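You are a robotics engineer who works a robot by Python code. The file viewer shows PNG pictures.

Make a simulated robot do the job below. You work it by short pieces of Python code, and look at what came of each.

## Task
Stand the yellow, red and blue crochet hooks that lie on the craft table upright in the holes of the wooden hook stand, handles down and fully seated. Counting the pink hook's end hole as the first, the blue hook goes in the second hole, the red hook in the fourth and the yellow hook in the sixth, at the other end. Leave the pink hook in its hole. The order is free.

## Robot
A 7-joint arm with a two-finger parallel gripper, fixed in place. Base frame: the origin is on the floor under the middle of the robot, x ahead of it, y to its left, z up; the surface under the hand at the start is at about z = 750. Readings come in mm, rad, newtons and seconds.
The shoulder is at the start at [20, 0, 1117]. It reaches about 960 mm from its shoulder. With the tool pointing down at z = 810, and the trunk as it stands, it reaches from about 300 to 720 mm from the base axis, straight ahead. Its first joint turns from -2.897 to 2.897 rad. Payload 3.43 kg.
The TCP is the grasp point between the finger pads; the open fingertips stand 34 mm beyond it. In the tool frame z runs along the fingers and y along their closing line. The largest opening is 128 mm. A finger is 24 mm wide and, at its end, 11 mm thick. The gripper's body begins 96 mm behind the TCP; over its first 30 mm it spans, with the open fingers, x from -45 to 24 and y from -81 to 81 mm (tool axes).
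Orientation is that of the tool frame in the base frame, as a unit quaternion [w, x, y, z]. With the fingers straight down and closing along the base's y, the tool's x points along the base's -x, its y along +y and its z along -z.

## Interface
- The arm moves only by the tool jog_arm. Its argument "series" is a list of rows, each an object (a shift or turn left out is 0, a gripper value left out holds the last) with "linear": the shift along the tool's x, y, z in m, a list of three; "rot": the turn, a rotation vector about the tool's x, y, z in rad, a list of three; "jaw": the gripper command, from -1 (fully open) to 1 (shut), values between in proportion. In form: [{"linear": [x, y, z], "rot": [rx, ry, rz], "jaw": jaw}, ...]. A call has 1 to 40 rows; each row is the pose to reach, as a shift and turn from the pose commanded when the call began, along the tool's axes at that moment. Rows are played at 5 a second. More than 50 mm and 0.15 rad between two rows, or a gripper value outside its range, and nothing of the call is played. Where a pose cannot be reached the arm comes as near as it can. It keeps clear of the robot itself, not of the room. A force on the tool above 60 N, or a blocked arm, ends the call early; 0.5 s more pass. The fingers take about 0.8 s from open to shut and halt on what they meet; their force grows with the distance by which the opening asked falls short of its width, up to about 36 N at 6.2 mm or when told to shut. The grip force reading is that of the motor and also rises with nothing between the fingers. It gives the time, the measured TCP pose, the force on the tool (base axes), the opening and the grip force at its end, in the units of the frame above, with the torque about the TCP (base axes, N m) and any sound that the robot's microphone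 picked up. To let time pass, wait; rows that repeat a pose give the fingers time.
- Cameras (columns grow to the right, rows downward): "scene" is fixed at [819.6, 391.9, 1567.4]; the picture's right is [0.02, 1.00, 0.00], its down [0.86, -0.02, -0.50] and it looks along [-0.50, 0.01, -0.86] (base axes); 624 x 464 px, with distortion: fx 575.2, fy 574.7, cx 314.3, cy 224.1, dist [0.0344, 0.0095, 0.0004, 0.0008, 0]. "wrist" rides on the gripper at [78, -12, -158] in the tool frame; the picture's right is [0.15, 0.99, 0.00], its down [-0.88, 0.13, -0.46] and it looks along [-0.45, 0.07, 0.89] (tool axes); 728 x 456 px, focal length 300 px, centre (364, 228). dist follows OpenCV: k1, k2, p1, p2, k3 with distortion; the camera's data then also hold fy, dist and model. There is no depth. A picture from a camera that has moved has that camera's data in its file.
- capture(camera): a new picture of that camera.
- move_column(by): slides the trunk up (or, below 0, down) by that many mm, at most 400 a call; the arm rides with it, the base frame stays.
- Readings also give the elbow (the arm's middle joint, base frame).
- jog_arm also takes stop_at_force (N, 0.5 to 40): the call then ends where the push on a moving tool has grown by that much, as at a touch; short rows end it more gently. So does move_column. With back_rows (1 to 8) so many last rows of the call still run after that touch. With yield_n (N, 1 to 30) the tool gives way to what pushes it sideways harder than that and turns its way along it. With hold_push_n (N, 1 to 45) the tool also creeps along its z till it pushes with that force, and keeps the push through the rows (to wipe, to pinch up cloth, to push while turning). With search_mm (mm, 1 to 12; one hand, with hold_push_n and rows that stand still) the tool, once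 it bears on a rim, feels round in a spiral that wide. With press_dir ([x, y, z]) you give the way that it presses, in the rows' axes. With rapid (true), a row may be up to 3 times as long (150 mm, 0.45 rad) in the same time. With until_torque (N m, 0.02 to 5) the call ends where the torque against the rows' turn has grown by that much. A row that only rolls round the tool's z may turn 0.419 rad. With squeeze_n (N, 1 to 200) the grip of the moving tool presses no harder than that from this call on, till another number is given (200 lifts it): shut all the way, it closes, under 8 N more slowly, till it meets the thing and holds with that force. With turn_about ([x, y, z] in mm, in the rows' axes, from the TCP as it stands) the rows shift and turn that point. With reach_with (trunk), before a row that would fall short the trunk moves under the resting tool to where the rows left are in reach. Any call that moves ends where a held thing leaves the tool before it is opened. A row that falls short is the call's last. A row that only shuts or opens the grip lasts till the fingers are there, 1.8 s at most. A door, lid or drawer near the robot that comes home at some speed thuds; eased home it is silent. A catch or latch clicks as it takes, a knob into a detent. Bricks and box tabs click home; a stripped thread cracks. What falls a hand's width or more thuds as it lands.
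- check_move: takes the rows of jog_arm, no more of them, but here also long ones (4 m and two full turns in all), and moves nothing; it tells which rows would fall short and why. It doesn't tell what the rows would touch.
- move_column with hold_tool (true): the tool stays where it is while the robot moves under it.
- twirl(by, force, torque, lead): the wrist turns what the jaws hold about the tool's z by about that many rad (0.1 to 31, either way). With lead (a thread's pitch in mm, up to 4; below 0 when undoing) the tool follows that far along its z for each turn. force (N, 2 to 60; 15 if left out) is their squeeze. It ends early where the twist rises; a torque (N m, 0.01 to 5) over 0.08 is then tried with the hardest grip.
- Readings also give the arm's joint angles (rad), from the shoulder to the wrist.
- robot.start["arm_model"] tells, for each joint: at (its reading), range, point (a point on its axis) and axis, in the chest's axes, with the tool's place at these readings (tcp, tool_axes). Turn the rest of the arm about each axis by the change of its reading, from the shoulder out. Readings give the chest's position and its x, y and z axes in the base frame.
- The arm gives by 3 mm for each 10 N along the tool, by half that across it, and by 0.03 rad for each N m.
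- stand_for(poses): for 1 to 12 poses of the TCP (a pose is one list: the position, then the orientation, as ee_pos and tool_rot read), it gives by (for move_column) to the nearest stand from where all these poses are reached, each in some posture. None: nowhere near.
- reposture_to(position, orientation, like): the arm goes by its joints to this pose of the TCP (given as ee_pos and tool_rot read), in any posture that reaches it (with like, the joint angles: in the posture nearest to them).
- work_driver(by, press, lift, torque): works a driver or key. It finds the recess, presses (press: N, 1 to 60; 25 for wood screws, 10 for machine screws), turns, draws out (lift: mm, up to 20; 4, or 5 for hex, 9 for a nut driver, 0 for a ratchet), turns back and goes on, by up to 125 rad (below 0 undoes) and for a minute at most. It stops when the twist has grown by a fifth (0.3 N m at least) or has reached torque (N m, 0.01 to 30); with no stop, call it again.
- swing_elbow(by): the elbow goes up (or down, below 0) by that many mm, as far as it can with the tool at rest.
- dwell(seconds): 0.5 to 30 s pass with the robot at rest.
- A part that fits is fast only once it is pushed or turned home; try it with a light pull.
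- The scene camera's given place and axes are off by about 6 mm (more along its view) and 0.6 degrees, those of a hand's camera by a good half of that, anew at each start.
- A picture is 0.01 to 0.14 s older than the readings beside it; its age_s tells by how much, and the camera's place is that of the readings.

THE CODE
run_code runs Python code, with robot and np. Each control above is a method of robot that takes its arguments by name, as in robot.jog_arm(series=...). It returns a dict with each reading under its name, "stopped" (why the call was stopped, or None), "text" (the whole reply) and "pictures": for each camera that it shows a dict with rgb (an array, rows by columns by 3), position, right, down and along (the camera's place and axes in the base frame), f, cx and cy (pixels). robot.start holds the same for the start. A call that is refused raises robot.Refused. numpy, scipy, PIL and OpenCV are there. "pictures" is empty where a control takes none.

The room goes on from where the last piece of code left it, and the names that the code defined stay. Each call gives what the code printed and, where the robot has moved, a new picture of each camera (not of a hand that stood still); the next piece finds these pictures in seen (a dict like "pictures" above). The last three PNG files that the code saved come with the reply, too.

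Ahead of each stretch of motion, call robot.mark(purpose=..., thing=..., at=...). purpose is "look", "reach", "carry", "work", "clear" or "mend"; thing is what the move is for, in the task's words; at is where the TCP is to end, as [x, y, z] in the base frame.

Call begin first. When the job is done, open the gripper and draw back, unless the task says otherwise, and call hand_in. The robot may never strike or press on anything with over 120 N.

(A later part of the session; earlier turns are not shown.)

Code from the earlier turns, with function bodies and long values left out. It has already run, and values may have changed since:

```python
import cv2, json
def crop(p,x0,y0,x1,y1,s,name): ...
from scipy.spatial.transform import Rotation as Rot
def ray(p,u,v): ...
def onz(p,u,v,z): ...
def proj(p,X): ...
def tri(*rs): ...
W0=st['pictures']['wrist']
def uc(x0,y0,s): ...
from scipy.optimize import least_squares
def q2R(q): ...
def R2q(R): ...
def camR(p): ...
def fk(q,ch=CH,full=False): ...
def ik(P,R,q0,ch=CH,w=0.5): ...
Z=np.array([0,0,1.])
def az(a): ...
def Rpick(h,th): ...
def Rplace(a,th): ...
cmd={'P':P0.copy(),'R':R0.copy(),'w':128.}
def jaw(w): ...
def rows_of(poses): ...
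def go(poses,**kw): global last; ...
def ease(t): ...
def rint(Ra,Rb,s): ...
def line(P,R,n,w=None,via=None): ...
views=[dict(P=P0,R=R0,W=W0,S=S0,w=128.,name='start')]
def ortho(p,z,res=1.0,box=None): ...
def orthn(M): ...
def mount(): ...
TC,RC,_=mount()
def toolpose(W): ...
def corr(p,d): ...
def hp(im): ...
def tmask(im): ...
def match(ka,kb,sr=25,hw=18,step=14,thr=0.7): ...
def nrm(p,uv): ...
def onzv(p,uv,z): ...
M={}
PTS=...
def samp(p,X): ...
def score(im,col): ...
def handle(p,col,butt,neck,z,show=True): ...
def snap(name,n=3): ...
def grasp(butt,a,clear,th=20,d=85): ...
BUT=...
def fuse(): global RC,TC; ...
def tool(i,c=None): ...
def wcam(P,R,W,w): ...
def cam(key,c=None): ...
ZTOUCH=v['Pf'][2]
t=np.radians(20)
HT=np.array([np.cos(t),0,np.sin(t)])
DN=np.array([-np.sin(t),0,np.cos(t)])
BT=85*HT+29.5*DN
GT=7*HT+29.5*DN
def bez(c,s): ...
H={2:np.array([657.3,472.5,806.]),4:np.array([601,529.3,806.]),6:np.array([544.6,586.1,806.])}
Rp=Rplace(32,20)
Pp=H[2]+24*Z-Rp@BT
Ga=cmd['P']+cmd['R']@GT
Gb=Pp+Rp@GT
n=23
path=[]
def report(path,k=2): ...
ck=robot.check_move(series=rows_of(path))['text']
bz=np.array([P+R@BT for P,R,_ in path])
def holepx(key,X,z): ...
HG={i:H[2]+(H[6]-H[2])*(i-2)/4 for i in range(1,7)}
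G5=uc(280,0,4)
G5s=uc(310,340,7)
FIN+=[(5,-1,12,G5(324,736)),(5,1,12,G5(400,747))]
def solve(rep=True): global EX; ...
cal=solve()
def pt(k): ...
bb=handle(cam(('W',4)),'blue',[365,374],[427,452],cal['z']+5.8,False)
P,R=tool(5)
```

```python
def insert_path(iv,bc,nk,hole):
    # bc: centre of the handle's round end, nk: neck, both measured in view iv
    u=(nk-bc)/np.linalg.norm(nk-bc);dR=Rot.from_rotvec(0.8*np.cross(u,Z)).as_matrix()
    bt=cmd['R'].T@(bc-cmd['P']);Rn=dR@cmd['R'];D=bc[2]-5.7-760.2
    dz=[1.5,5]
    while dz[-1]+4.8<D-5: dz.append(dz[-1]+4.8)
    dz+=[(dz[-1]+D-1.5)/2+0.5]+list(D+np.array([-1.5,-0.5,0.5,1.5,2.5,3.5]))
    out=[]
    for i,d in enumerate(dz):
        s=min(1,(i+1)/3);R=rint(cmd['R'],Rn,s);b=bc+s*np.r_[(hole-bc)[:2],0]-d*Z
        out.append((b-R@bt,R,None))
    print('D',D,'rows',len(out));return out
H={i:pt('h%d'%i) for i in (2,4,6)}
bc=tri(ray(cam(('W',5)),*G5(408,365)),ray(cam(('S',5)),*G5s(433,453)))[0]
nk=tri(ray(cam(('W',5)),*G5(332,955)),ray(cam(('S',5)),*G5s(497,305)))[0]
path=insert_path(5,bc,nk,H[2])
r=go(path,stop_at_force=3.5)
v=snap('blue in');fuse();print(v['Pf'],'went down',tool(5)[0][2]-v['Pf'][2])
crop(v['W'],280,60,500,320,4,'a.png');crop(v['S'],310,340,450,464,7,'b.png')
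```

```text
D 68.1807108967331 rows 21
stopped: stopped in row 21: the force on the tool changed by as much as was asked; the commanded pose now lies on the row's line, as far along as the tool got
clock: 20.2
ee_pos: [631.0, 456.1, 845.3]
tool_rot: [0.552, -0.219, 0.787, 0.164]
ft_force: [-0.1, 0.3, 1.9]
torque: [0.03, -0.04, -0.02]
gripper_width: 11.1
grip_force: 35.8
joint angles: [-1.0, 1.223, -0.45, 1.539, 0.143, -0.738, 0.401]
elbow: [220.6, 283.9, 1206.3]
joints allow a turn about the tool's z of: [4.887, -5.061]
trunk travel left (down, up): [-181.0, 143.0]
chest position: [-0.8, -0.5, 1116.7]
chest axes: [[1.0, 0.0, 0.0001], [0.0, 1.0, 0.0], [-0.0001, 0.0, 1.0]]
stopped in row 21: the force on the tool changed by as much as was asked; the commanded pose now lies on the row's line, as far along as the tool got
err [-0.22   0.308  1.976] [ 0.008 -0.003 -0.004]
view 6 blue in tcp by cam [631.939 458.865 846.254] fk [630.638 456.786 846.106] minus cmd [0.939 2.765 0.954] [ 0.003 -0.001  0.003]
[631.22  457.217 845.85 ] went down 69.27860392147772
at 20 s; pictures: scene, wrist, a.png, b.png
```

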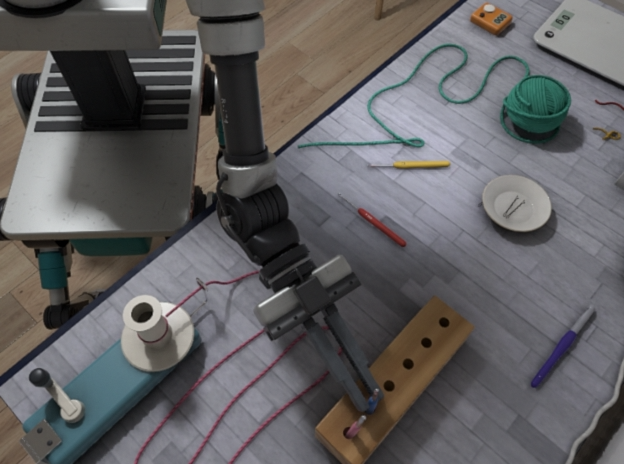

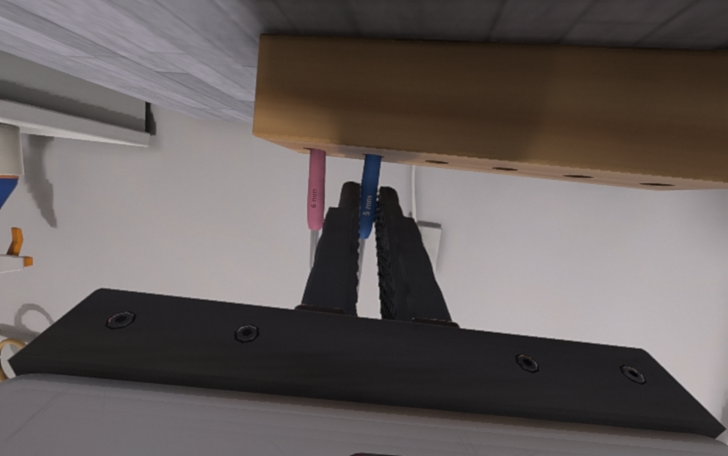

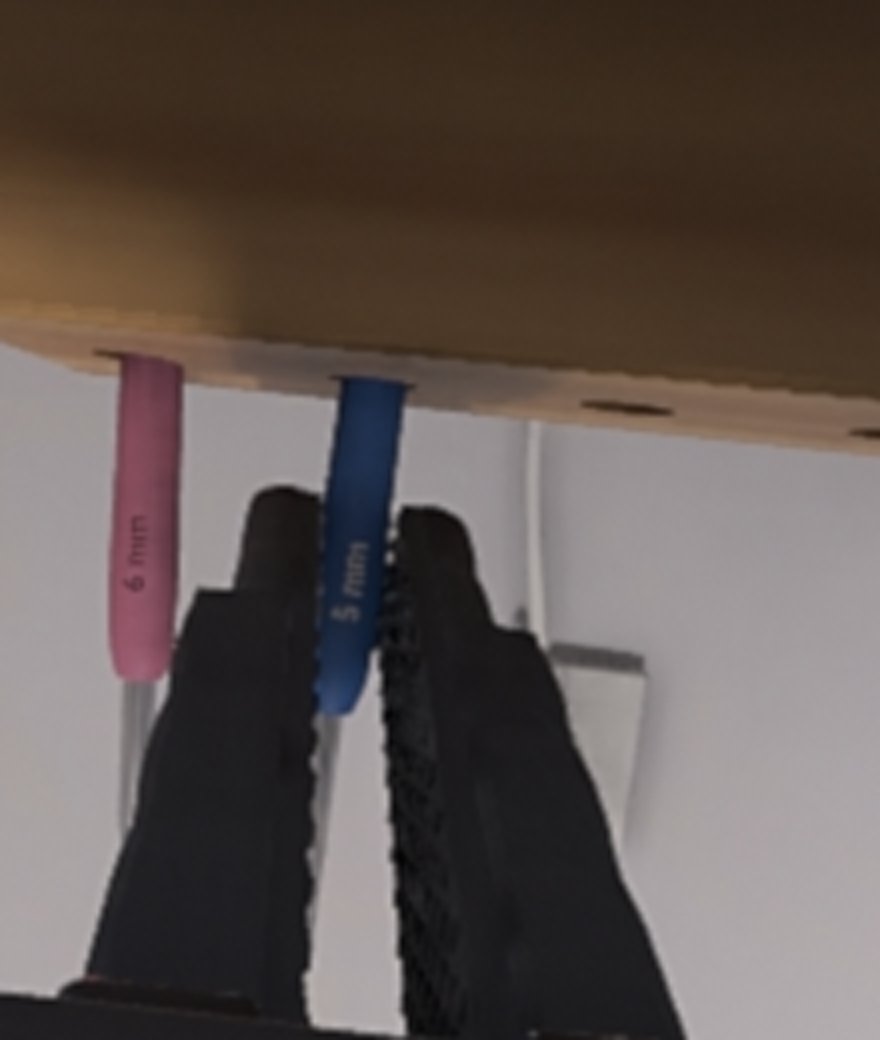

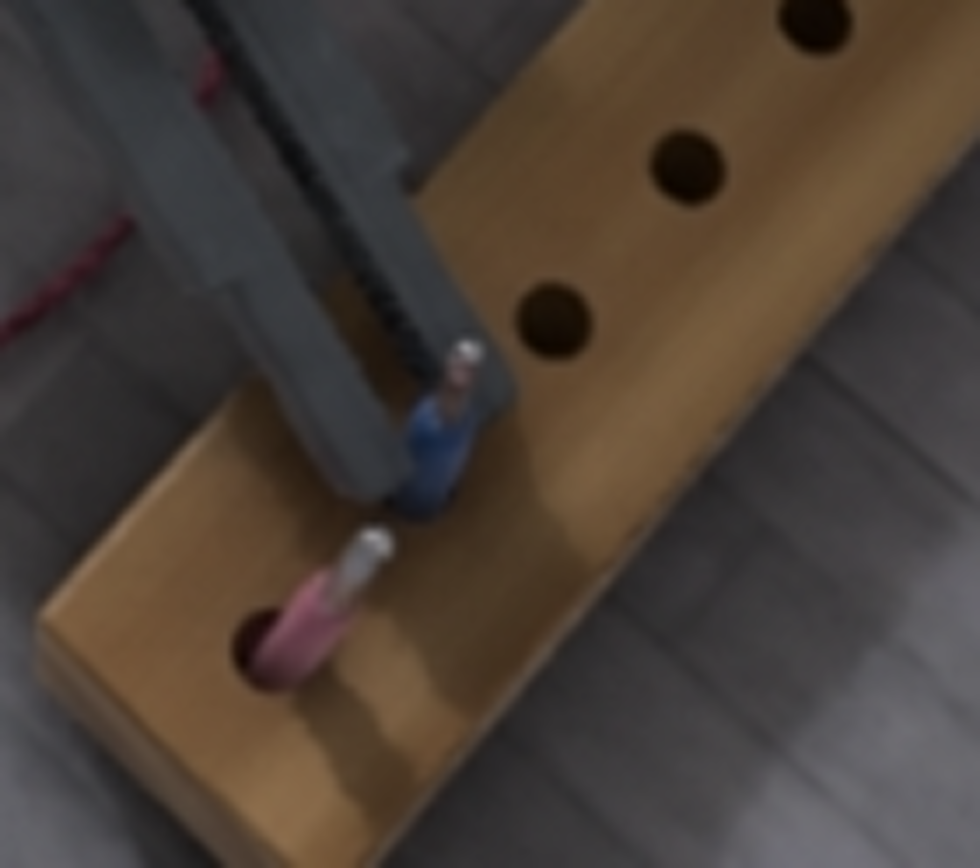

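```python
def resync(path,v):
    cmd['R']=path[-1][1].copy();cmd['P']=np.r_[path[-1][0][:2],v['Pf'][2]-0.2]
resync(path,v)
def release(a,thing,back=40,up=18,n=5):
    P=cmd['P'].copy();R=cmd['R'].copy();Pe=P-back*az(a)+up*Z
    robot.mark(purpose='clear',thing=thing,at=[float(x) for x in Pe])
    return go([(P,R,24)]+[(P+(Pe-P)*ease(i/n),R,24) for i in range(1,n+1)])
release(32,'blue crochet hook')
v=snap('blue left');fuse()
crop(v['W'],270,60,490,320,4,'a.png')
def simq(path,q,k=3):
    tot=np.zeros(7);mx=np.zeros(7)
    for i,(P,R,_) in enumerate(path):
        qn,e=ik(P,R,q);tot+=abs(qn-q);mx=np.maximum(mx,abs(qn-q));q=qn
        if i%k==k-1 or i==len(path)-1: print('  ',q.round(2),round(e,1))
    print('  travel',tot.round(2),'max',mx.round(2))
    return q
def Rhand(a,el,roll): return Rplace(a,el)@Rot.from_rotvec([0,0,roll]).as_matrix()
Pr,Rr=grasp(*BUT['red'],14)
Ga=cmd['P']+cmd['R']@GT;Gb=Pr+Rr@GT
cands={}
for nm in ('geo','roll+','roll-'):
    n=24;pa=[];R00=Rhand(32,20,0).T@cmd['R']
    for i in range(1,n+1):
        s=ease(i/n);u=ease(i/(n-2))
        if nm=='geo': R=rint(cmd['R'],Rr,u)
        else: R=Rhand(32+12.7*u,20+50*u,(np.pi if nm=='roll+' else -np.pi)*u)@rint(R00,np.eye(3),u)
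        G=bez([Ga,Ga+np.array([-80,-10,40]),Gb+np.array([0,0,110]),Gb],s);pa.append((G-R@GT,R,30))
    cands[nm]=pa;print(nm,robot.check_move(series=rows_of(pa))['text']);simq(pa,v['q'])
```

```text
stopped: None
clock: 22.1
ee_pos: [596.8, 436.6, 862.5]
tool_rot: [0.552, -0.222, 0.787, 0.162]
ft_force: [0.0, 0.2, -0.5]
torque: [0.01, 0.01, -0.02]
gripper_width: 24.1
grip_force: 0.0
joint angles: [-1.044, 1.129, -0.452, 1.726, 0.143, -0.819, 0.391]
elbow: [204.4, 282.2, 1242.1]
joints allow a turn about the tool's z of: [4.887, -5.061]
trunk travel left (down, up): [-181.0, 143.0]
chest position: [-0.7, -0.5, 1116.7]
chest axes: [[1.0, 0.0, 0.0], [0.0, 1.0, 0.0], [0.0, 0.0, 1.0]]
err [-0.498  2.004 -1.15 ] [ 0.001 -0.005 -0.002]
view 7 blue left tcp by cam [597.933 436.661 862.35 ] fk [595.678 435.682 862.928] minus cmd [ 0.635  2.066 -1.3  ] [-0.001 -0.004 -0.002]
geo every row is in reach
   [-1.06  1.09 -0.43  1.75  0.25 -0.77  0.42] 0.0
   [-1.15  1.01 -0.38  1.78  0.63 -0.65  0.44] 0.0
   [-1.23  0.91 -0.3   1.74  1.35 -0.53  0.28] 0.0
   [-1.13  0.83 -0.06  1.66  1.95 -0.63  0.22] 0.0
   [-1.05  0.8   0.07  1.65  2.27 -0.59  0.45] 0.0
   [-1.    0.81  0.1   1.71  2.45 -0.41  0.69] 0.0
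   [-0.98  0.85  0.08  1.74  2.52 -0.26  0.81] 0.0
   [-0.99  0.88  0.07  1.74  2.52 -0.23  0.83] 0.0
  travel [0.46 0.41 0.58 0.3  2.38 0.8  0.94] max [0.04 0.04 0.09 0.03 0.27 0.07 0.09]
roll+ every row is in reach
   [-1.    1.07 -0.39  1.76  0.1  -0.78  0.49] 0.0
   [-0.91  0.92 -0.23  1.84  0.09 -0.66  0.72] 0.0
   [-0.82  0.78 -0.03  1.92  0.24 -0.47  1.03] 0.0
   [-0.86  0.7   0.04  1.94  0.65 -0.27  1.31] 0.0
   [-1.23  0.73 -0.3   1.89  1.12  0.04  1.63] 0.0
   [-1.49  0.88 -0.6   1.81  1.15  0.31  2.23] 0.0
   [-1.52  0.97 -0.64  1.75  1.17  0.41  2.48] 0.0
   [-1.5   1.   -0.62  1.74  1.19  0.4   2.48] 0.0
  travel [0.96 0.75 1.21 0.43 1.17 1.24 2.11] max [0.18 0.05 0.19 0.03 0.19 0.13 0.23]
roll- every row is in reach
   [-1.08  1.1  -0.5   1.76  0.08 -0.77  0.32] 0.0
   [-1.21  1.04 -0.63  1.84 -0.08 -0.66  0.12] 0.0
   [-1.38  0.96 -0.76  1.92 -0.4  -0.52 -0.15] 0.0
   [-1.49  0.88 -0.78  1.95 -0.87 -0.36 -0.4 ] 0.0
   [-1.55  0.86 -0.73  1.9  -1.51 -0.31 -0.4 ] 0.0
   [-1.6   0.95 -0.76  1.81 -1.8  -0.43 -0.53] 0.0
   [-1.57  1.01 -0.72  1.75 -1.88 -0.46 -0.68] 0.0
   [-1.55  1.03 -0.7   1.74 -1.86 -0.45 -0.71] 0.0
  travel [0.59 0.48 0.53 0.43 2.04 0.73 1.19] max [0.06 0.03 0.05 0.03 0.23 0.05 0.09]
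at 22 s; pictures: scene, wrist, a.png
```

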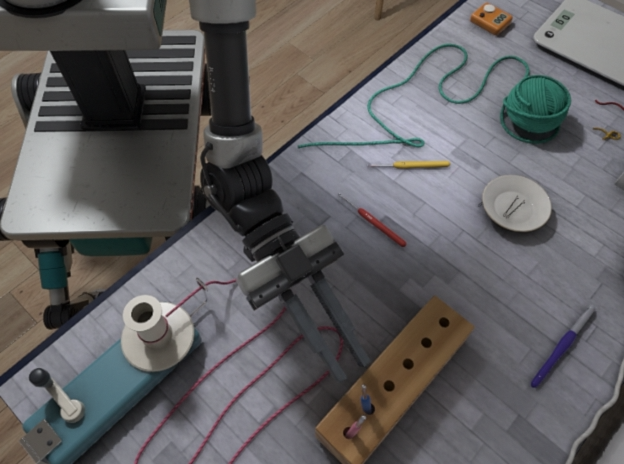

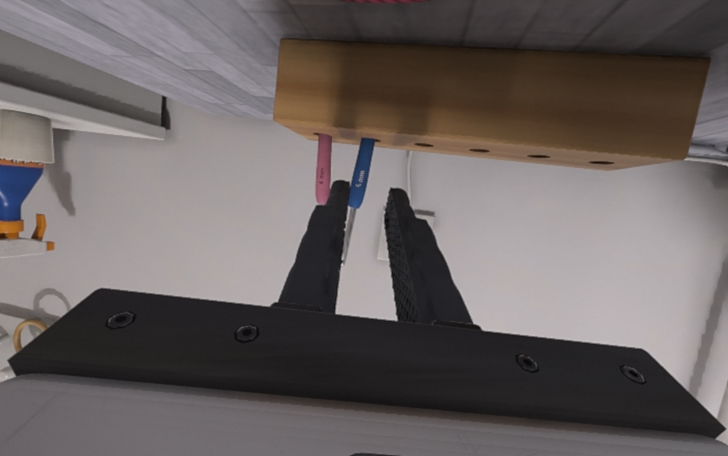

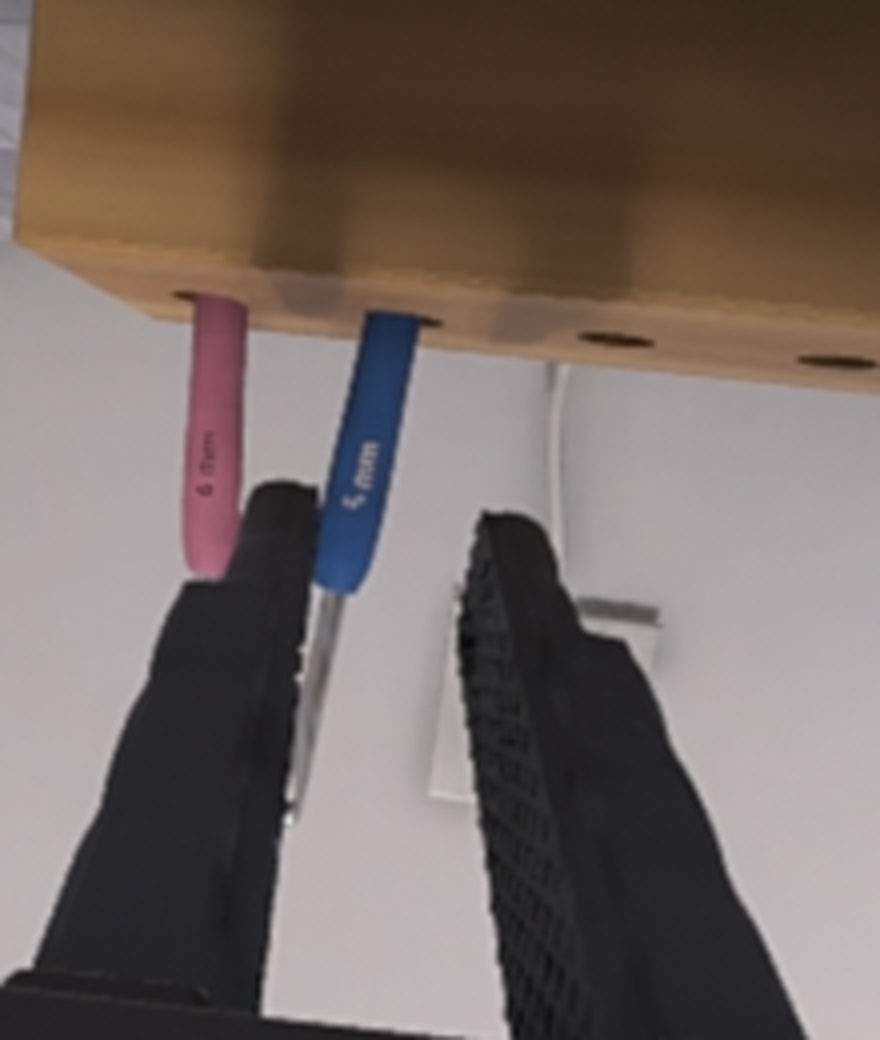

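```python
def trap(t,a=0.25):
    x=np.linspace(0,1,401);vv=np.minimum(1,np.minimum(x,1-x)/a);vv=np.sin(vv*np.pi/2);c=np.cumsum(vv);c=(c-c[0])/(c[-1]-c[0])
    return float(np.interp(t,x,c))
for k in [('S',0),('W',0),('S',7)]: rr=handle(cam(k),'red',[393,556],[322,487],cal['z']+6,False)
BUT['red']=(np.array([396.8,557.2]),44.8)
BUT['red']=(rr[0][:2]-0.2*az(45),np.degrees(np.arctan2(*(rr[0]-rr[1])[[1,0]])))
Pr,Rr=grasp(*BUT['red'],15)
Ga=cmd['P']+cmd['R']@GT;Gb=Pr+Rr@GT
n=28;path=[]
for i in range(1,n+1):
    s=ease(i/n);R=rint(cmd['R'],Rr,trap(i/(n-2)))
    G=bez([Ga,Ga+np.array([-80,-10,40]),Gb+np.array([0,0,110]),Gb],s);path.append((G-R@GT,R,30))
report(path,3)
ck=robot.check_move(series=rows_of(path))['text'];print(ck)
if ck.startswith('every row'):
    robot.mark(purpose='reach',thing='red crochet hook',at=[float(x) for x in Pr-15*Z])
    go(path);v=snap('red pre');fuse();print(v['Pf'],cmd['P'])
    crop(v['W'],290,70,450,320,4,'a.png')
```

```text
red butt [396.087 557.129 756.17 ] neck [326.407 487.509 756.17 ] L 98.5 az 44.98
red butt [396.098 557.117 756.17 ] neck [326.867 487.755 756.17 ] L 98.0 az 45.05
red butt [396.067 557.149 756.17 ] neck [326.374 487.542 756.17 ] L 98.5 az 44.96
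Traceback (most recent call last):
  File "code19", line 7, in <module>
    BUT['red']=(rr[0][:2]-0.2*az(45),np.degrees(np.arctan2(*(rr[0]-rr[1])[[1,0]])))
                ~~~~~~~~~^~~~~~~~~~~
ValueError: operands could not be broadcast together with shapes (2,) (3,)
at 22 s; pictures: none, as the robot has not moved
```

```python
BUT['red']=(np.array([396.0,557.05]),45.0)
Pr,Rr=grasp(*BUT['red'],15)
Ga=cmd['P']+cmd['R']@GT;Gb=Pr+Rr@GT
n=28;path=[]
for i in range(1,n+1):
    s=ease(i/n);R=rint(cmd['R'],Rr,trap(i/(n-1)))
    G=bez([Ga,Ga+np.array([-80,-10,40]),Gb+np.array([0,0,110]),Gb],s);path.append((G-R@GT,R,30))
report(path,3)
ck=robot.check_move(series=rows_of(path))['text'];print(ck)
if ck.startswith('every row'):
    robot.mark(purpose='reach',thing='red crochet hook',at=[float(x) for x in Pr-15*Z])
    go(path);v=snap('red pre');fuse();print(v['Pf'],cmd['P'])
    crop(v['W'],290,70,450,320,4,'a.png')
```

```text
butt [620. 452. 779.] tip [622. 449. 922.] cam [451. 334. 846.]
butt [602. 461. 785.] tip [616. 440. 926.] cam [422. 362. 856.]
butt [566. 480. 800.] tip [592. 425. 929.] cam [377. 415. 885.]
butt [518. 505. 818.] tip [545. 415. 925.] cam [332. 472. 925.]
butt [464. 532. 830.] tip [479. 414. 910.] cam [295. 522. 965.]
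butt [418. 554. 831.] tip [409. 421. 883.] cam [275. 556. 994.]
butt [392. 567. 820.] tip [351. 432. 846.] cam [ 280.  566. 1006.]
butt [388. 566. 800.] tip [314. 444. 808.] cam [ 309.  550. 1001.]
butt [394. 559. 780.] tip [297. 454. 781.] cam [335. 524. 986.]
butt [396. 557. 772.] tip [295. 456. 772.] cam [341. 518. 978.]
max steps [20.28   0.135]
every row is in reach
stopped: None
clock: 28.1
ee_pos: [336.1, 498.1, 801.1]
tool_rot: [-0.067, 0.91, 0.377, 0.162]
ft_force: [-0.5, 0.9, -0.2]
torque: [0.01, 0.01, 0.0]
gripper_width: 30.0
grip_force: 0.1
joint angles: [-0.97, 0.874, 0.096, 1.742, 2.443, -0.239, 0.89]
elbow: [184.4, 248.1, 1317.0]
joints allow a turn about the tool's z of: [2.443, -4.363]
trunk travel left (down, up): [-181.0, 143.0]
chest position: [-0.9, 0.1, 1115.7]
chest axes: [[1.0, 0.0, 0.0], [0.0, 1.0, 0.0], [0.0, 0.0, 1.0]]
err [ 0.204  1.154 -0.124] [ 0.002 -0.002  0.   ]
view 8 red pre tcp by cam [336.366 499.498 800.954] fk [334.765 498.321 800.077] minus cmd [ 0.47   2.552 -0.27 ] [ 0.    -0.002 -0.   ]
[335.748 498.675 800.706] [335.896 496.946 801.224]
at 28 s; pictures: scene, wrist, a.png
```

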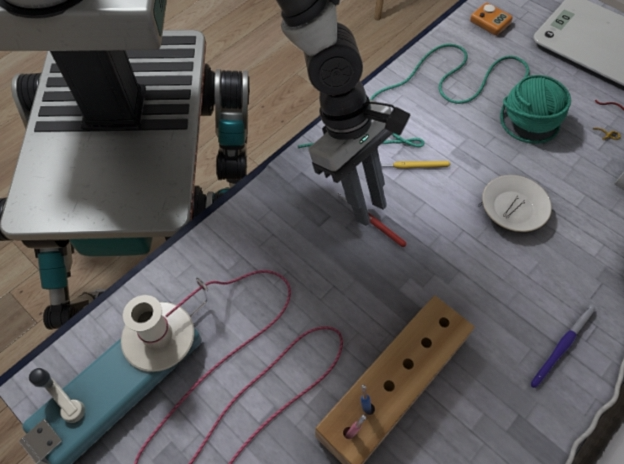

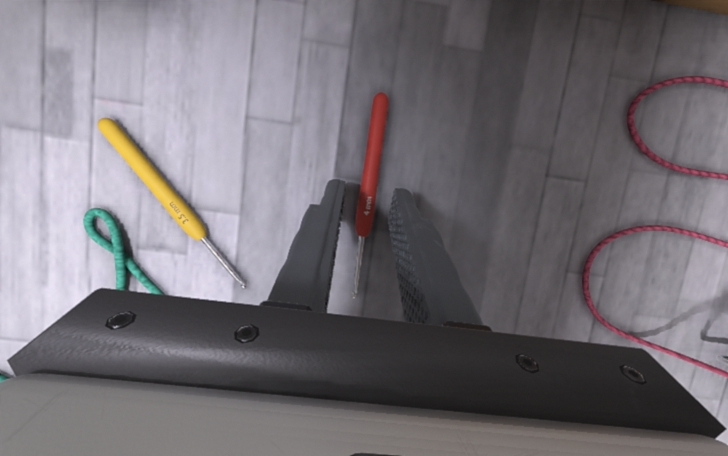

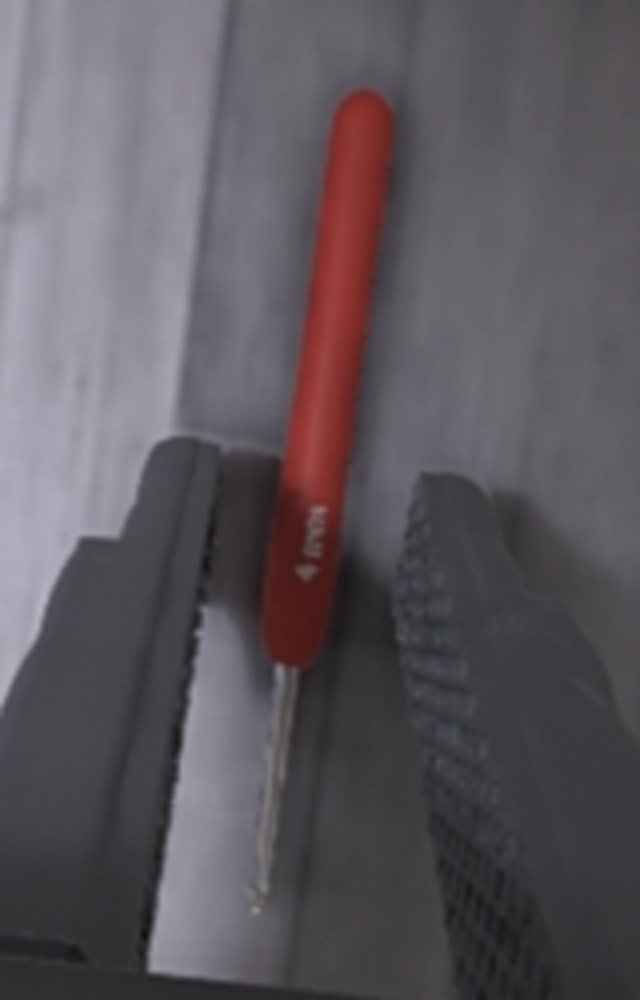

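```python
for ka in [('S',0),('W',2)]:
    M[ka,('W',8)]=match(ka,('W',8),sr=8);print(len(M[ka,('W',8)]))
cal=solve()
P,R=tool(8);rr=handle(cam(('W',8)),'red',[393,556],[322,487],cal['z']+6,False)
print(P,R.T@(rr[0]-P),R.T@(rr[1]-P),'along',(rr[0]-P)@az(45),'to go down',P[2]-tool(4)[0][2])
yy=handle(cam(('W',8)),'yellow',[236,650],[235,553],cal['z']+6,False)
```

```text
50
10
0.12; 0.15; 0.1; 0.13; 0.1; 0.14; 0.08; 0.12; 0.34; 
 h6 [544.567 587.21  805.037] [0.1, 0.0, 0.1]
 h5 [572.867 558.75  805.119] [0.0, 0.0, 0.0]
 cone [545.562 189.194 876.405] [0.1, 0.1]
 h2 [657.716 473.834 805.022] [0.0, 0.0]
 h3 [629.524 502.144 805.022] [0.0, 0.0]
 h4 [601.284 530.589 804.954] [0.0, 0.0]
ex [-0.327 -0.013  0.111 -0.025  0.07  -0.157]
cost 115.28297832119877 
scene [ 0.538  5.171  1.738 -0.219 11.526  4.174] 
wrist [-2.361  0.206 11.075  3.228 -0.965 -0.201] 
z 750.0843885099216 
sd [1.18  1.024 1.541 1.013 1.303 1.376 0.234 0.379 0.563 1.107 0.932 1.575 0.697]
[[ 0.   0.1  0.3  1.1  0.4 -0.4]
 [-0.   0.4 -0.3 -0.3 -1.2  1. ]
 [-0.2 -0.1  0.   0.   0.2 -1.2]
 [ 0.  -0.   0.  -0.  -0.  -0. ]
 [-0.4  0.1  0.   0.2  0.5  0.6]
 [ 0.3 -0.1  0.1 -0.  -0.1 -0.1]
 [ 0.  -0.   0.   0.  -0.   0. ]
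 [ 0.   0.  -0.   0.  -0.   0. ]
 [ 0.2 -0.5  0.   0.3 -0.1  0.1]]
red butt [396.128 557.804 756.084] neck [326.501 488.485 756.084] L 98.3 az 44.87
[335.961 498.198 800.744] [64.167  0.439 71.061] [-28.089   0.148  37.273] along 84.69201576472504 to go down 14.160030938077966
yellow butt [238.306 652.726 756.084] neck [237.978 554.477 756.084] L 98.3 az 89.81
at 28 s; pictures: none, as the robot has not moved
```

```python
cmd['P']=0.7*P+0.3*cmd['P']
Pc=cmd['P']-14.2*Z+0.2*R[:,1]-0.3*az(45)
go(line(Pc,Rr,4)+[(Pc,Rr,16),(Pc,Rr,0),(Pc,Rr,0)])
v=snap('red shut');fuse();print(v['Pf'])
crop(v['W'],290,70,450,320,4,'a.png')
P,R=tool(len(views)-1);rr=handle(cam(('W',len(views)-1)),'red',[393,556],[322,487],cal['z']+6,False);print(R.T@(rr[0]-P),R.T@(rr[1]-P))
H={i:pt('h%d'%i) for i in (2,4,6)}
BT=np.array([70.3,0,58.3])
Rp=Rplace(43,20);Pp=H[4]+20*Z-Rp@BT
Ga=cmd['P']+cmd['R']@GT;Gb=Pp+Rp@GT
print('rotvec',Rot.from_matrix(cmd['R'].T@Rp).as_rotvec())
n=31;path=[]
for i in range(1,n+1):
    s=ease(i/n);R=rint(cmd['R'],Rp,trap((i-3)/(n-3)))
    G=bez([Ga,Ga+np.array([0,0,160]),Gb+np.array([-60,-10,40]),Gb],s);path.append((G-R@GT,R,None))
report(path);print(robot.check_move(series=rows_of(path))['text']);simq(path,v['q'])
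```

```text
stopped: None
clock: 30.3
ee_pos: [335.7, 498.6, 786.3]
tool_rot: [-0.066, 0.91, 0.377, 0.162]
ft_force: [-0.6, 0.0, 0.3]
mean force: [-0.07, -0.31, 0.08]
torque: [0.06, -0.01, 0.02]
gripper_width: 11.2
grip_force: 35.7
joint angles: [-0.988, 0.904, 0.072, 1.731, 2.433, -0.215, 0.909]
elbow: [185.2, 254.6, 1307.6]
joints allow a turn about the tool's z of: [2.443, -4.363]
trunk travel left (down, up): [-181.0, 143.0]
chest position: [-0.9, 0.1, 1115.7]
chest axes: [[1.0, 0.0, 0.0], [0.0, 1.0, 0.0], [0.0, 0.0, 1.0]]
err [-0.171  1.131 -0.388] [ 0.    -0.003 -0.   ]
view 9 red shut tcp by cam [334.484 499.561 786.179] fk [335.722 498.528 786.683] minus cmd [-1.387  2.092 -0.509] [-0.001 -0.002  0.001]
[335.354 498.956 786.379]
red butt [395.664 558.281 756.084] neck [325.527 489.477 756.084] L 98.3 az 44.45
[69.009  0.674 57.547] [-23.239  -0.322  23.749]
rotvec [-1.317 -0.038 -2.825]
butt [397. 558. 757.] tip [296. 457. 757.] cam [341. 518. 965.]
butt [397. 558. 767.] tip [296. 457. 767.] cam [341. 518. 974.]
butt [396. 561. 784.] tip [300. 455. 785.] cam [336. 525. 991.]
butt [395. 567. 807.] tip [312. 451. 809.] cam [ 321.  541. 1011.]
butt [396. 575. 830.] tip [333. 447. 838.] cam [ 302.  559. 1026.]
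butt [403. 581. 849.] tip [363. 445. 870.] cam [ 285.  571. 1033.]
butt [417. 584. 864.] tip [400. 447. 899.] cam [ 278.  574. 1032.]
butt [438. 584. 872.] tip [442. 452. 925.] cam [ 281.  568. 1022.]
butt [465. 582. 873.] tip [484. 460. 946.] cam [ 293.  553. 1004.]
butt [493. 577. 868.] tip [524. 471. 960.] cam [312. 530. 981.]
butt [521. 569. 859.] tip [556. 484. 969.] cam [336. 502. 955.]
butt [546. 559. 849.] tip [580. 497. 973.] cam [365. 469. 931.]
butt [568. 548. 838.] tip [594. 510. 974.] cam [396. 435. 911.]
butt [586. 539. 830.] tip [600. 521. 972.] cam [426. 406. 899.]
butt [597. 533. 826.] tip [601. 528. 969.] cam [449. 387. 894.]
butt [601. 531. 825.] tip [601. 531. 968.] cam [457. 381. 893.]
max steps [16.85   0.136]
every row is in reach
   [-0.97  0.88  0.09  1.74  2.44 -0.24  0.89] 0.0
   [-0.98  0.83  0.11  1.73  2.4  -0.34  0.82] 0.0
   [-1.04  0.79  0.1   1.68  2.29 -0.51  0.64] 0.0
   [-1.1   0.78  0.06  1.64  2.13 -0.63  0.43] 0.0
   [-1.14  0.79 -0.01  1.63  1.91 -0.65  0.23] 0.0
   [-1.17  0.83 -0.12  1.64  1.6  -0.59  0.14] 0.0
   [-1.14  0.88 -0.2   1.66  1.12 -0.55  0.22] 0.0
   [-1.04  0.93 -0.19  1.68  0.59 -0.61  0.28] 0.0
   [-0.95  0.98 -0.2   1.67  0.17 -0.69  0.26] 0.0
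   [-0.9   1.   -0.22  1.65 -0.04 -0.72  0.23] 0.0
   [-0.9   1.   -0.22  1.65 -0.06 -0.72  0.23] 0.0
  travel [0.5  0.35 0.39 0.2  2.5  0.73 0.95] max [0.04 0.02 0.04 0.02 0.18 0.06 0.07]
at 30 s; pictures: scene, wrist, a.png
```

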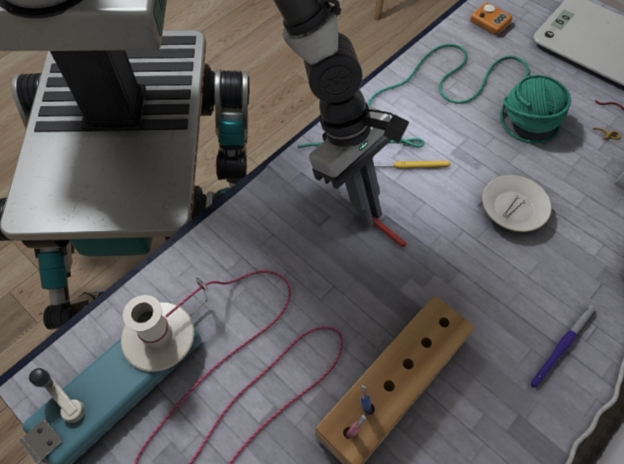

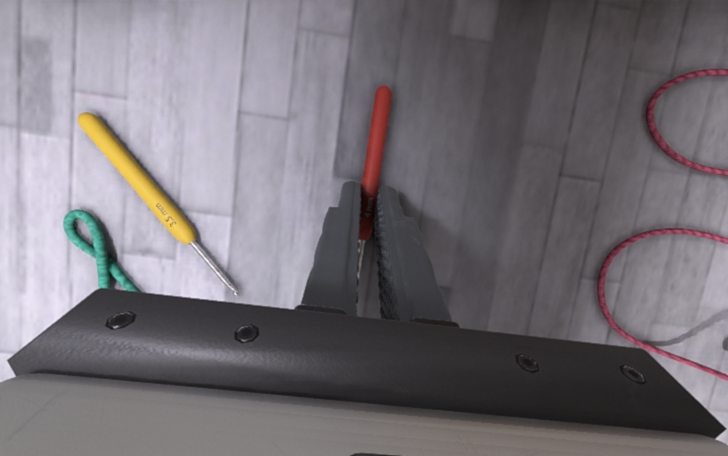

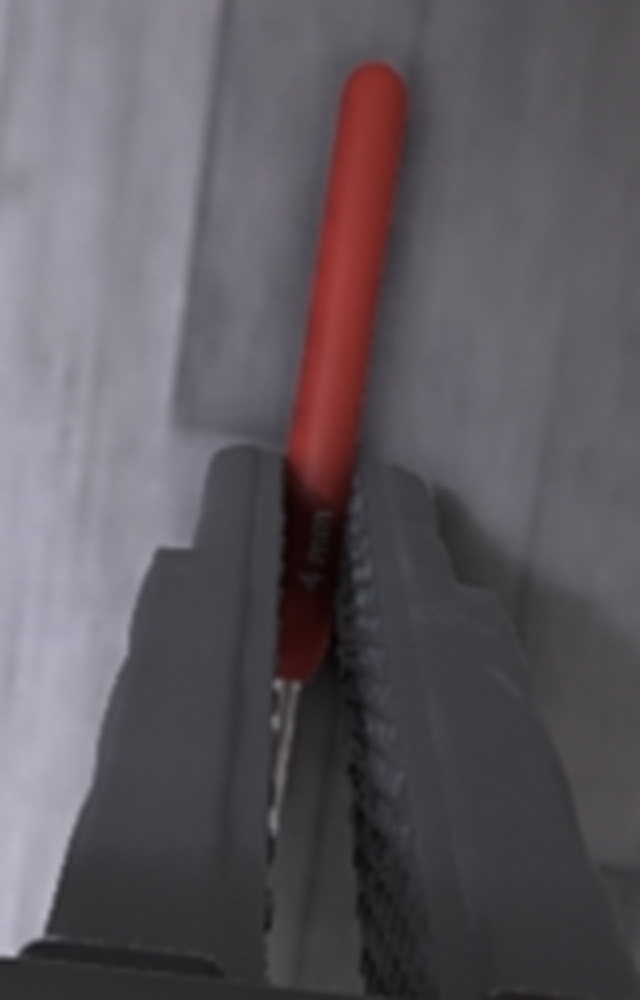

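```python
robot.mark(purpose='carry',thing='red crochet hook',at=[float(x) for x in Pp-66*Z])
go(path);v=snap('red over');fuse();print(v['Pf'])
crop(v['W'],280,0,500,260,4,'a.png');crop(v['S'],350,290,490,414,7,'b.png')
```

```text
stopped: None
clock: 36.9
ee_pos: [578.5, 510.3, 911.1]
tool_rot: [0.534, -0.298, 0.762, 0.212]
ft_force: [0.1, -0.1, 0.1]
torque: [-0.02, 0.0, 0.04]
gripper_width: 11.2
grip_force: 35.9
joint angles: [-0.922, 1.007, -0.253, 1.651, -0.065, -0.726, 0.265]
elbow: [224.6, 251.4, 1280.4]
joints allow a turn about the tool's z of: [5.061, -5.061]
trunk travel left (down, up): [-181.0, 143.0]
chest position: [-0.8, 0.1, 1115.8]
chest axes: [[1.0, 0.0, -0.0001], [0.0, 1.0, 0.0], [0.0001, 0.0, 1.0]]
err [-0.302  0.676  0.146] [ 0.005  0.001 -0.002]
view 10 red over tcp by cam [580.044 510.502 911.155] fk [577.762 510.32  909.408] minus cmd [1.242 0.878 0.202] [ 0.005  0.002 -0.   ]
[578.769 510.376 910.543]
at 37 s; pictures: scene, wrist, a.png, b.png
```

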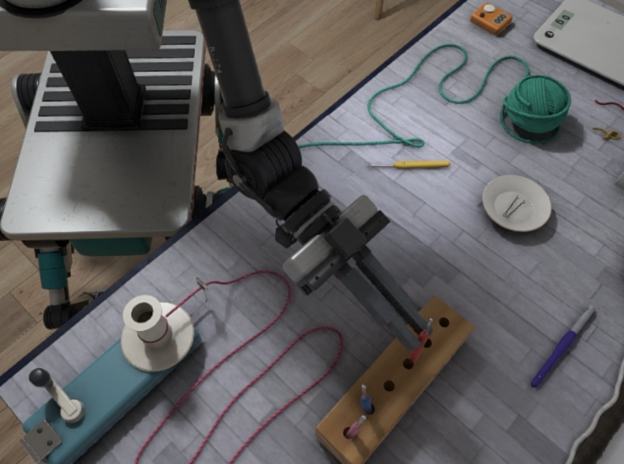

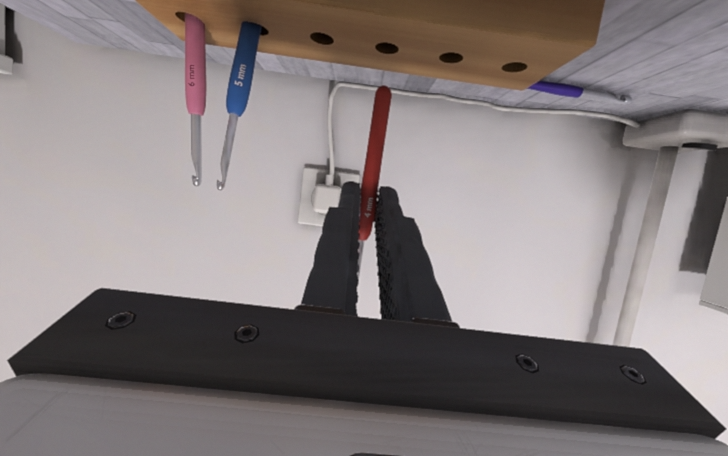

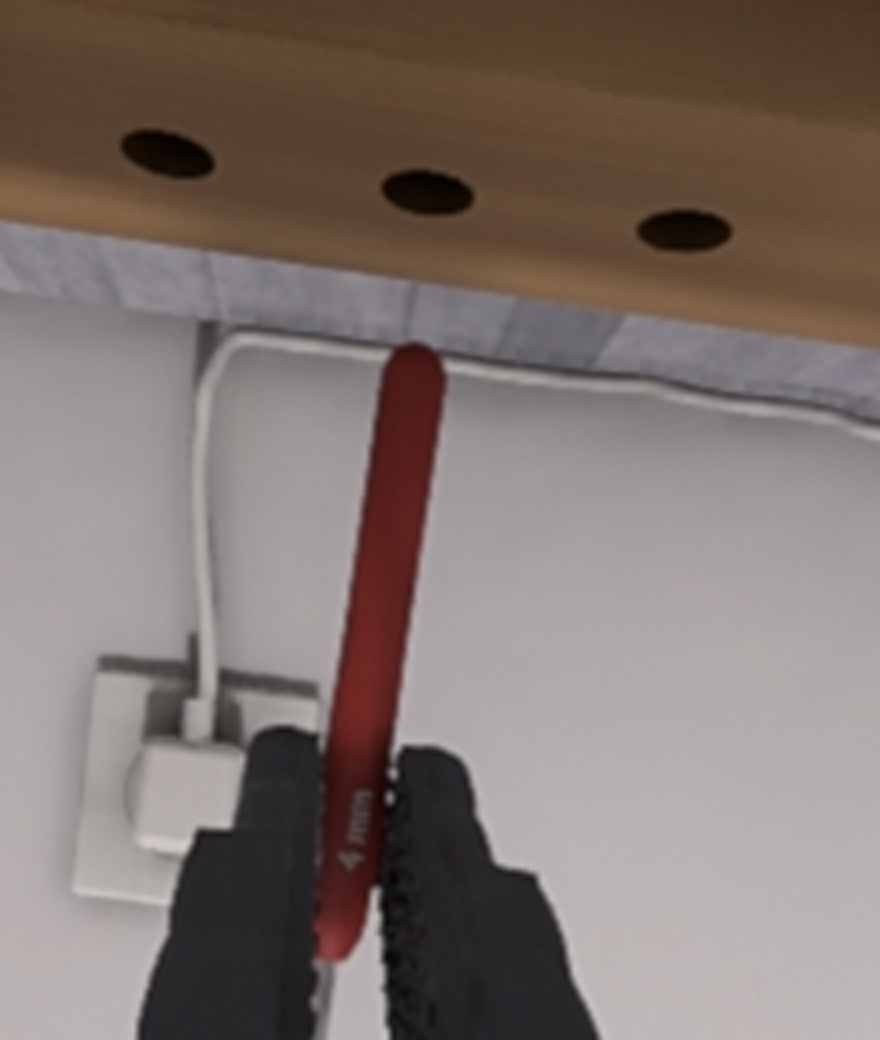

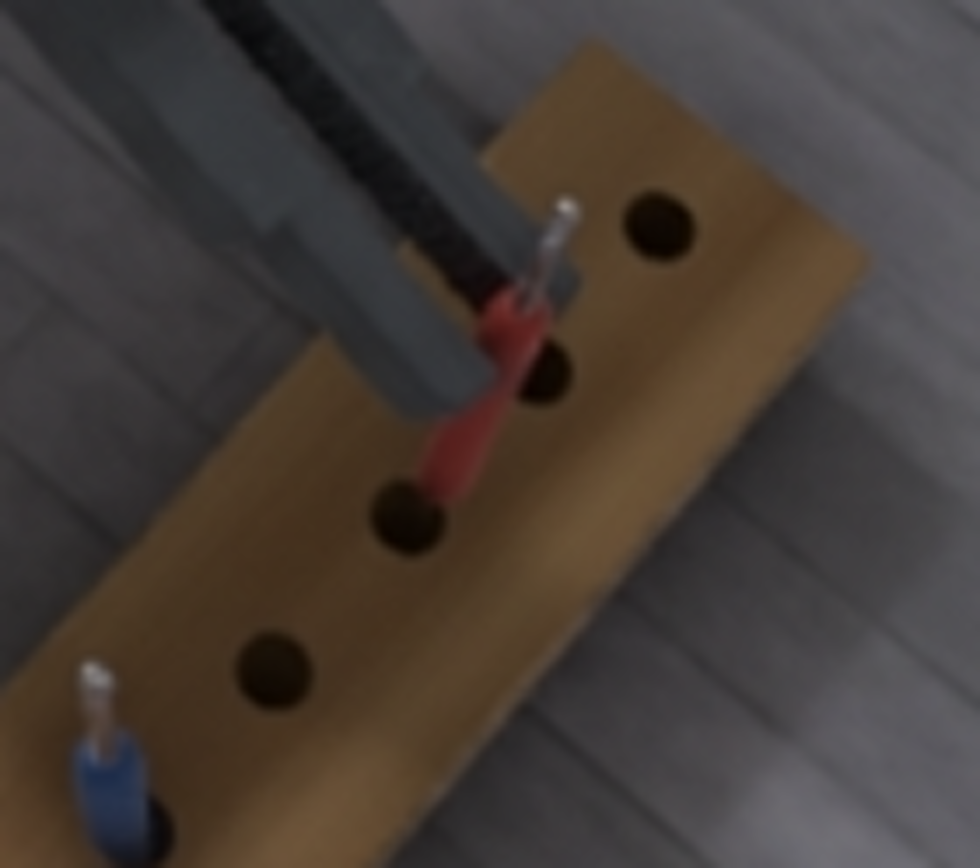

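```python
HP={i:pt('h%d'%i) for i in range(2,7)}
def locate(iv,holes):
    ob=[(HP[i],holepx(('W',iv),HP[i],805.0)[0]) for i in holes];sc=np.array([1,1,1,1e3,1e3,1e3])
    def f(x):
        cal['e'][iv]=x/sc;c=cam(('W',iv))
        return np.r_[x/[.7,.7,.7,1.5,1.5,1.5],np.concatenate([(proj(c,X)[0]-uv)/0.25 for X,uv in ob])]
    s=least_squares(f,np.zeros(6));f(s.x);print('pose fix',s.x,'cost',s.cost)
locate(10,[3,4,5,6])
for i in (3,6): print(holepx(('S',10),HP[i],805.0)[1]-HP[i][:2])
Gs=uc(350,290,7);P,R=tool(10)
bc,e1=tri(ray(cam(('W',10)),*G5(414,375)),ray(cam(('S',10)),*Gs(447,475)))
nk,e2=tri(ray(cam(('W',10)),*G5(328,962)),ray(cam(('S',10)),*Gs(520,308)))
print(bc,e1,R.T@(bc-P),nk,e2,R.T@(nk-P),'off',bc-HP[4])
if np.linalg.norm((bc-HP[4])[:2])<3.5 and np.linalg.norm((nk-bc)[:2])<4:
    path=insert_path(10,bc,nk,HP[4])
    r=go(path,stop_at_force=3.0)
    v=snap('red in');fuse();print(v['Pf'],'went down',P[2]-v['Pf'][2])
    crop(v['W'],160,60,500,320,3,'a.png')
```

```text
pose fix [ 0.019  0.131  0.251  0.399  0.279 -0.283] cost 0.37308792518186196
[-0.01  -0.035]
[-0.018 -0.107]
[601.407 533.736 831.076] [0.4, 0.4] [63.916  1.143 57.616] [601.9   531.478 925.505] [0.4, 0.4] [-24.467  -0.337  24.323] off [ 0.123  3.148 26.123]
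D 65.17609673896732 rows 20
stopped: stopped in row 20: the force on the tool changed by as much as was asked; the commanded pose now lies on the row's line, as far along as the tool got
clock: 41.7
ee_pos: [579.3, 508.9, 844.0]
tool_rot: [0.532, -0.306, 0.762, 0.205]
ft_force: [-0.5, 0.6, 1.3]
torque: [0.02, -0.02, -0.02]
gripper_width: 11.2
grip_force: 35.8
joint angles: [-0.93, 1.162, -0.264, 1.574, -0.019, -0.789, 0.253]
elbow: [233.7, 270.8, 1230.2]
joints allow a turn about the tool's z of: [4.887, -4.887]
trunk travel left (down, up): [-182.0, 143.0]
chest position: [-0.2, -0.5, 1117.5]
chest axes: [[1.0, 0.0, 0.0], [0.0, 1.0, 0.0], [0.0, 0.0, 1.0]]
stopped in row 20: the force on the tool changed by as much as was asked; the commanded pose now lies on the row's line, as far along as the tool got
err [0.956 0.892 1.371] [0.004 0.001 0.004]
view 11 red in tcp by cam [580.162 510.414 845.165] fk [578.564 508.185 845.159] minus cmd [0.862 1.514 1.165] [ 0.    -0.001 -0.004]
[579.284 509.221 844.776] went down 66.0183881549616
at 42 s; pictures: scene, wrist, a.png
```

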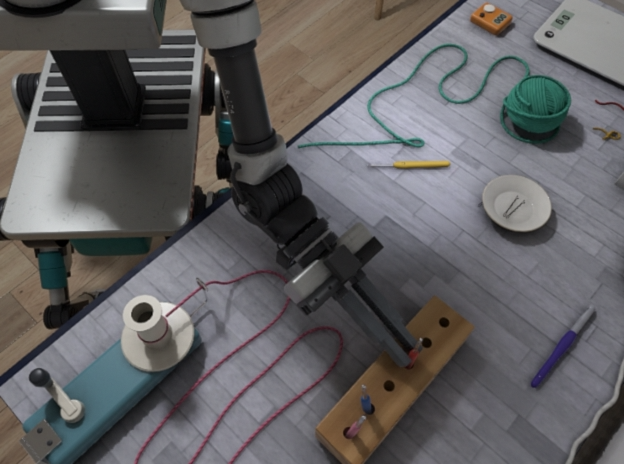

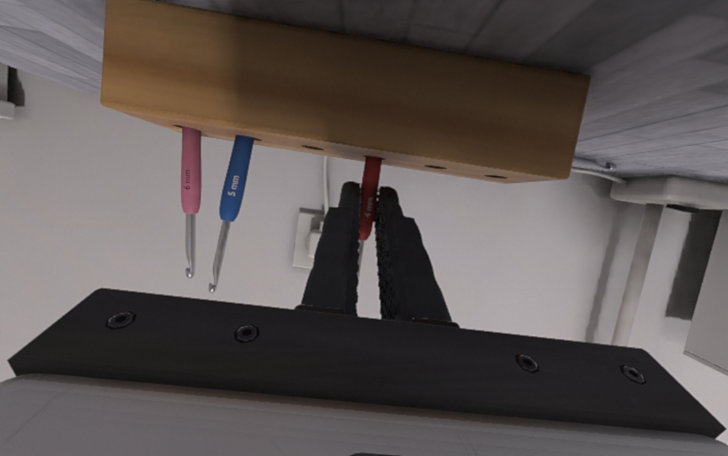

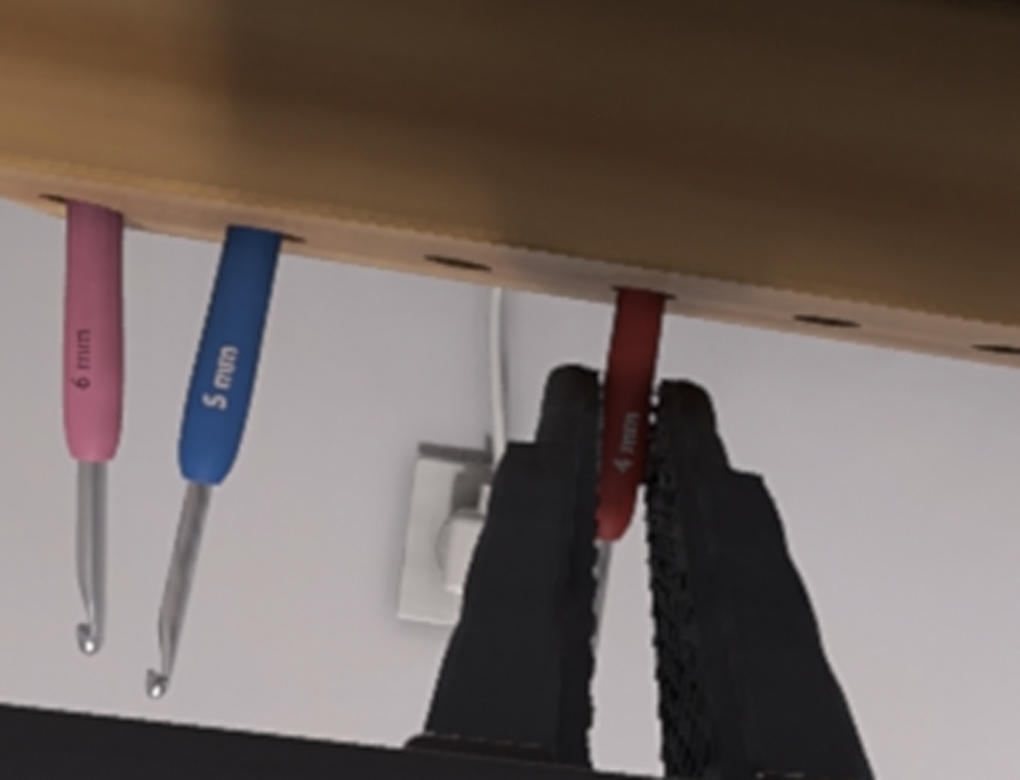

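```python
resync(path,v)
release(43,'red crochet hook')
v=snap('red left',1);fuse()
crop(v['W'],160,60,500,320,3,'b.png')
yy=handle(cam(('S',11)),'yellow',[236,650],[235,553],cal['z']+6,False)
BUT['yellow']=(np.array([238.4,652.6]),89.8)
Py,Ry=grasp(*BUT['yellow'],15)
Ga=cmd['P']+cmd['R']@GT;Gb=Py+Ry@GT
n=26;path=[]
for i in range(1,n+1):
    s=ease(i/n);R=rint(cmd['R'],Ry,trap(i/(n-1)))
    G=bez([Ga,Ga+np.array([-80,-20,45]),Gb+np.array([0,0,100]),Gb],s);path.append((G-R@GT,R,30))
report(path,3);qe=simq(path,v['q'],5)
ck=robot.check_move(series=rows_of(path))['text'];print(ck)
if ck.startswith('every row') and abs(qe[4])<2.75:
    robot.mark(purpose='reach',thing='yellow crochet hook',at=[float(x) for x in Py-15*Z])
    go(path);v=snap('yellow pre');fuse();print(v['Pf'],cmd['P'])
    crop(v['W'],290,70,450,320,4,'a.png')
```

```text
stopped: None
clock: 43.5
ee_pos: [549.1, 479.4, 862.0]
tool_rot: [0.532, -0.305, 0.763, 0.204]
ft_force: [0.4, -0.1, 0.7]
torque: [-0.01, -0.01, 0.01]
gripper_width: 24.0
grip_force: 0.1
joint angles: [-0.944, 1.07, -0.265, 1.758, -0.024, -0.88, 0.243]
elbow: [221.6, 262.7, 1260.9]
joints allow a turn about the tool's z of: [4.887, -4.887]
trunk travel left (down, up): [-182.0, 143.0]
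chest position: [-0.2, -0.5, 1117.5]
chest axes: [[1.0, 0.0, 0.0], [0.0, 1.0, 0.0], [0.0, 0.0, 1.0]]
err [ 0.01  -1.328 -0.576] [0.003 0.002 0.001]
view 12 red left tcp by cam [551.283 481.003 862.81 ] fk [549.425 479.546 861.275] minus cmd [2.193 0.275 0.235] [0.003 0.    0.001]
yellow butt [238.351 652.226 756.084] neck [237.988 554.477 756.084] L 97.8 az 89.79
butt [570. 500. 777.] tip [571. 502. 920.] cam [425. 353. 848.]
butt [545. 504. 784.] tip [566. 495. 925.] cam [390. 375. 868.]
butt [491. 518. 800.] tip [541. 485. 930.] cam [332. 417. 909.]
butt [417. 544. 815.] tip [485. 482. 924.] cam [267. 470. 954.]
butt [335. 581. 821.] tip [408. 489. 904.] cam [207. 525. 989.]
butt [269. 617. 815.] tip [332. 500. 869.] cam [ 173.  570. 1006.]
butt [236. 642. 801.] tip [276. 507. 827.] cam [ 178.  592. 1005.]
butt [234. 652. 783.] tip [246. 510. 790.] cam [210. 591. 992.]
butt [238. 654. 771.] tip [238. 511. 771.] cam [227. 586. 979.]
max steps [26.835  0.126]
   [-1.01  0.95 -0.21  1.81  0.26 -0.68  0.3 ] 0.0
   [-1.33  0.82 -0.36  1.82  1.16 -0.27  0.18] 0.0
   [-1.16  0.77  0.08  1.71  2.14 -0.48 -0.27] 0.0
   [-1.01  0.86  0.29  1.64  2.49 -0.42 -0.11] 0.0
   [-0.86  0.95  0.39  1.65  2.63 -0.3  -0.05] 0.0
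   [-0.86  0.96  0.39  1.65  2.63 -0.3  -0.05] 0.0
  travel [0.85 0.52 0.97 0.26 2.66 1.02 0.92] max [0.1  0.04 0.13 0.02 0.36 0.09 0.26]
every row is in reach
stopped: None
clock: 49.1
ee_pos: [237.8, 566.1, 802.0]
tool_rot: [-0.122, 0.698, 0.695, 0.122]
ft_force: [-0.4, -0.3, -0.3]
torque: [0.0, -0.01, 0.01]
gripper_width: 30.4
grip_force: 0.1
joint angles: [-0.812, 0.974, 0.468, 1.649, 2.452, -0.33, 0.091]
elbow: [223.0, 239.2, 1292.3]
joints allow a turn about the tool's z of: [3.142, -3.491]
trunk travel left (down, up): [-182.0, 143.0]
chest position: [-0.1, -0.5, 1117.3]
chest axes: [[1.0, 0.0, -0.0001], [0.0, 1.0, 0.0], [0.0001, 0.0, 1.0]]
err [-0.303 -1.501  0.862] [-0.002  0.001 -0.001]
view 13 yellow pre tcp by cam [236.418 569.43  803.307] fk [237.15  567.513 802.192] minus cmd [-1.686  1.83   2.168] [-0.002 -0.    -0.001]
[237.144 567.683 802.501] [238.103 567.601 801.138]
at 49 s; pictures: scene, wrist, b.png, a.png
```

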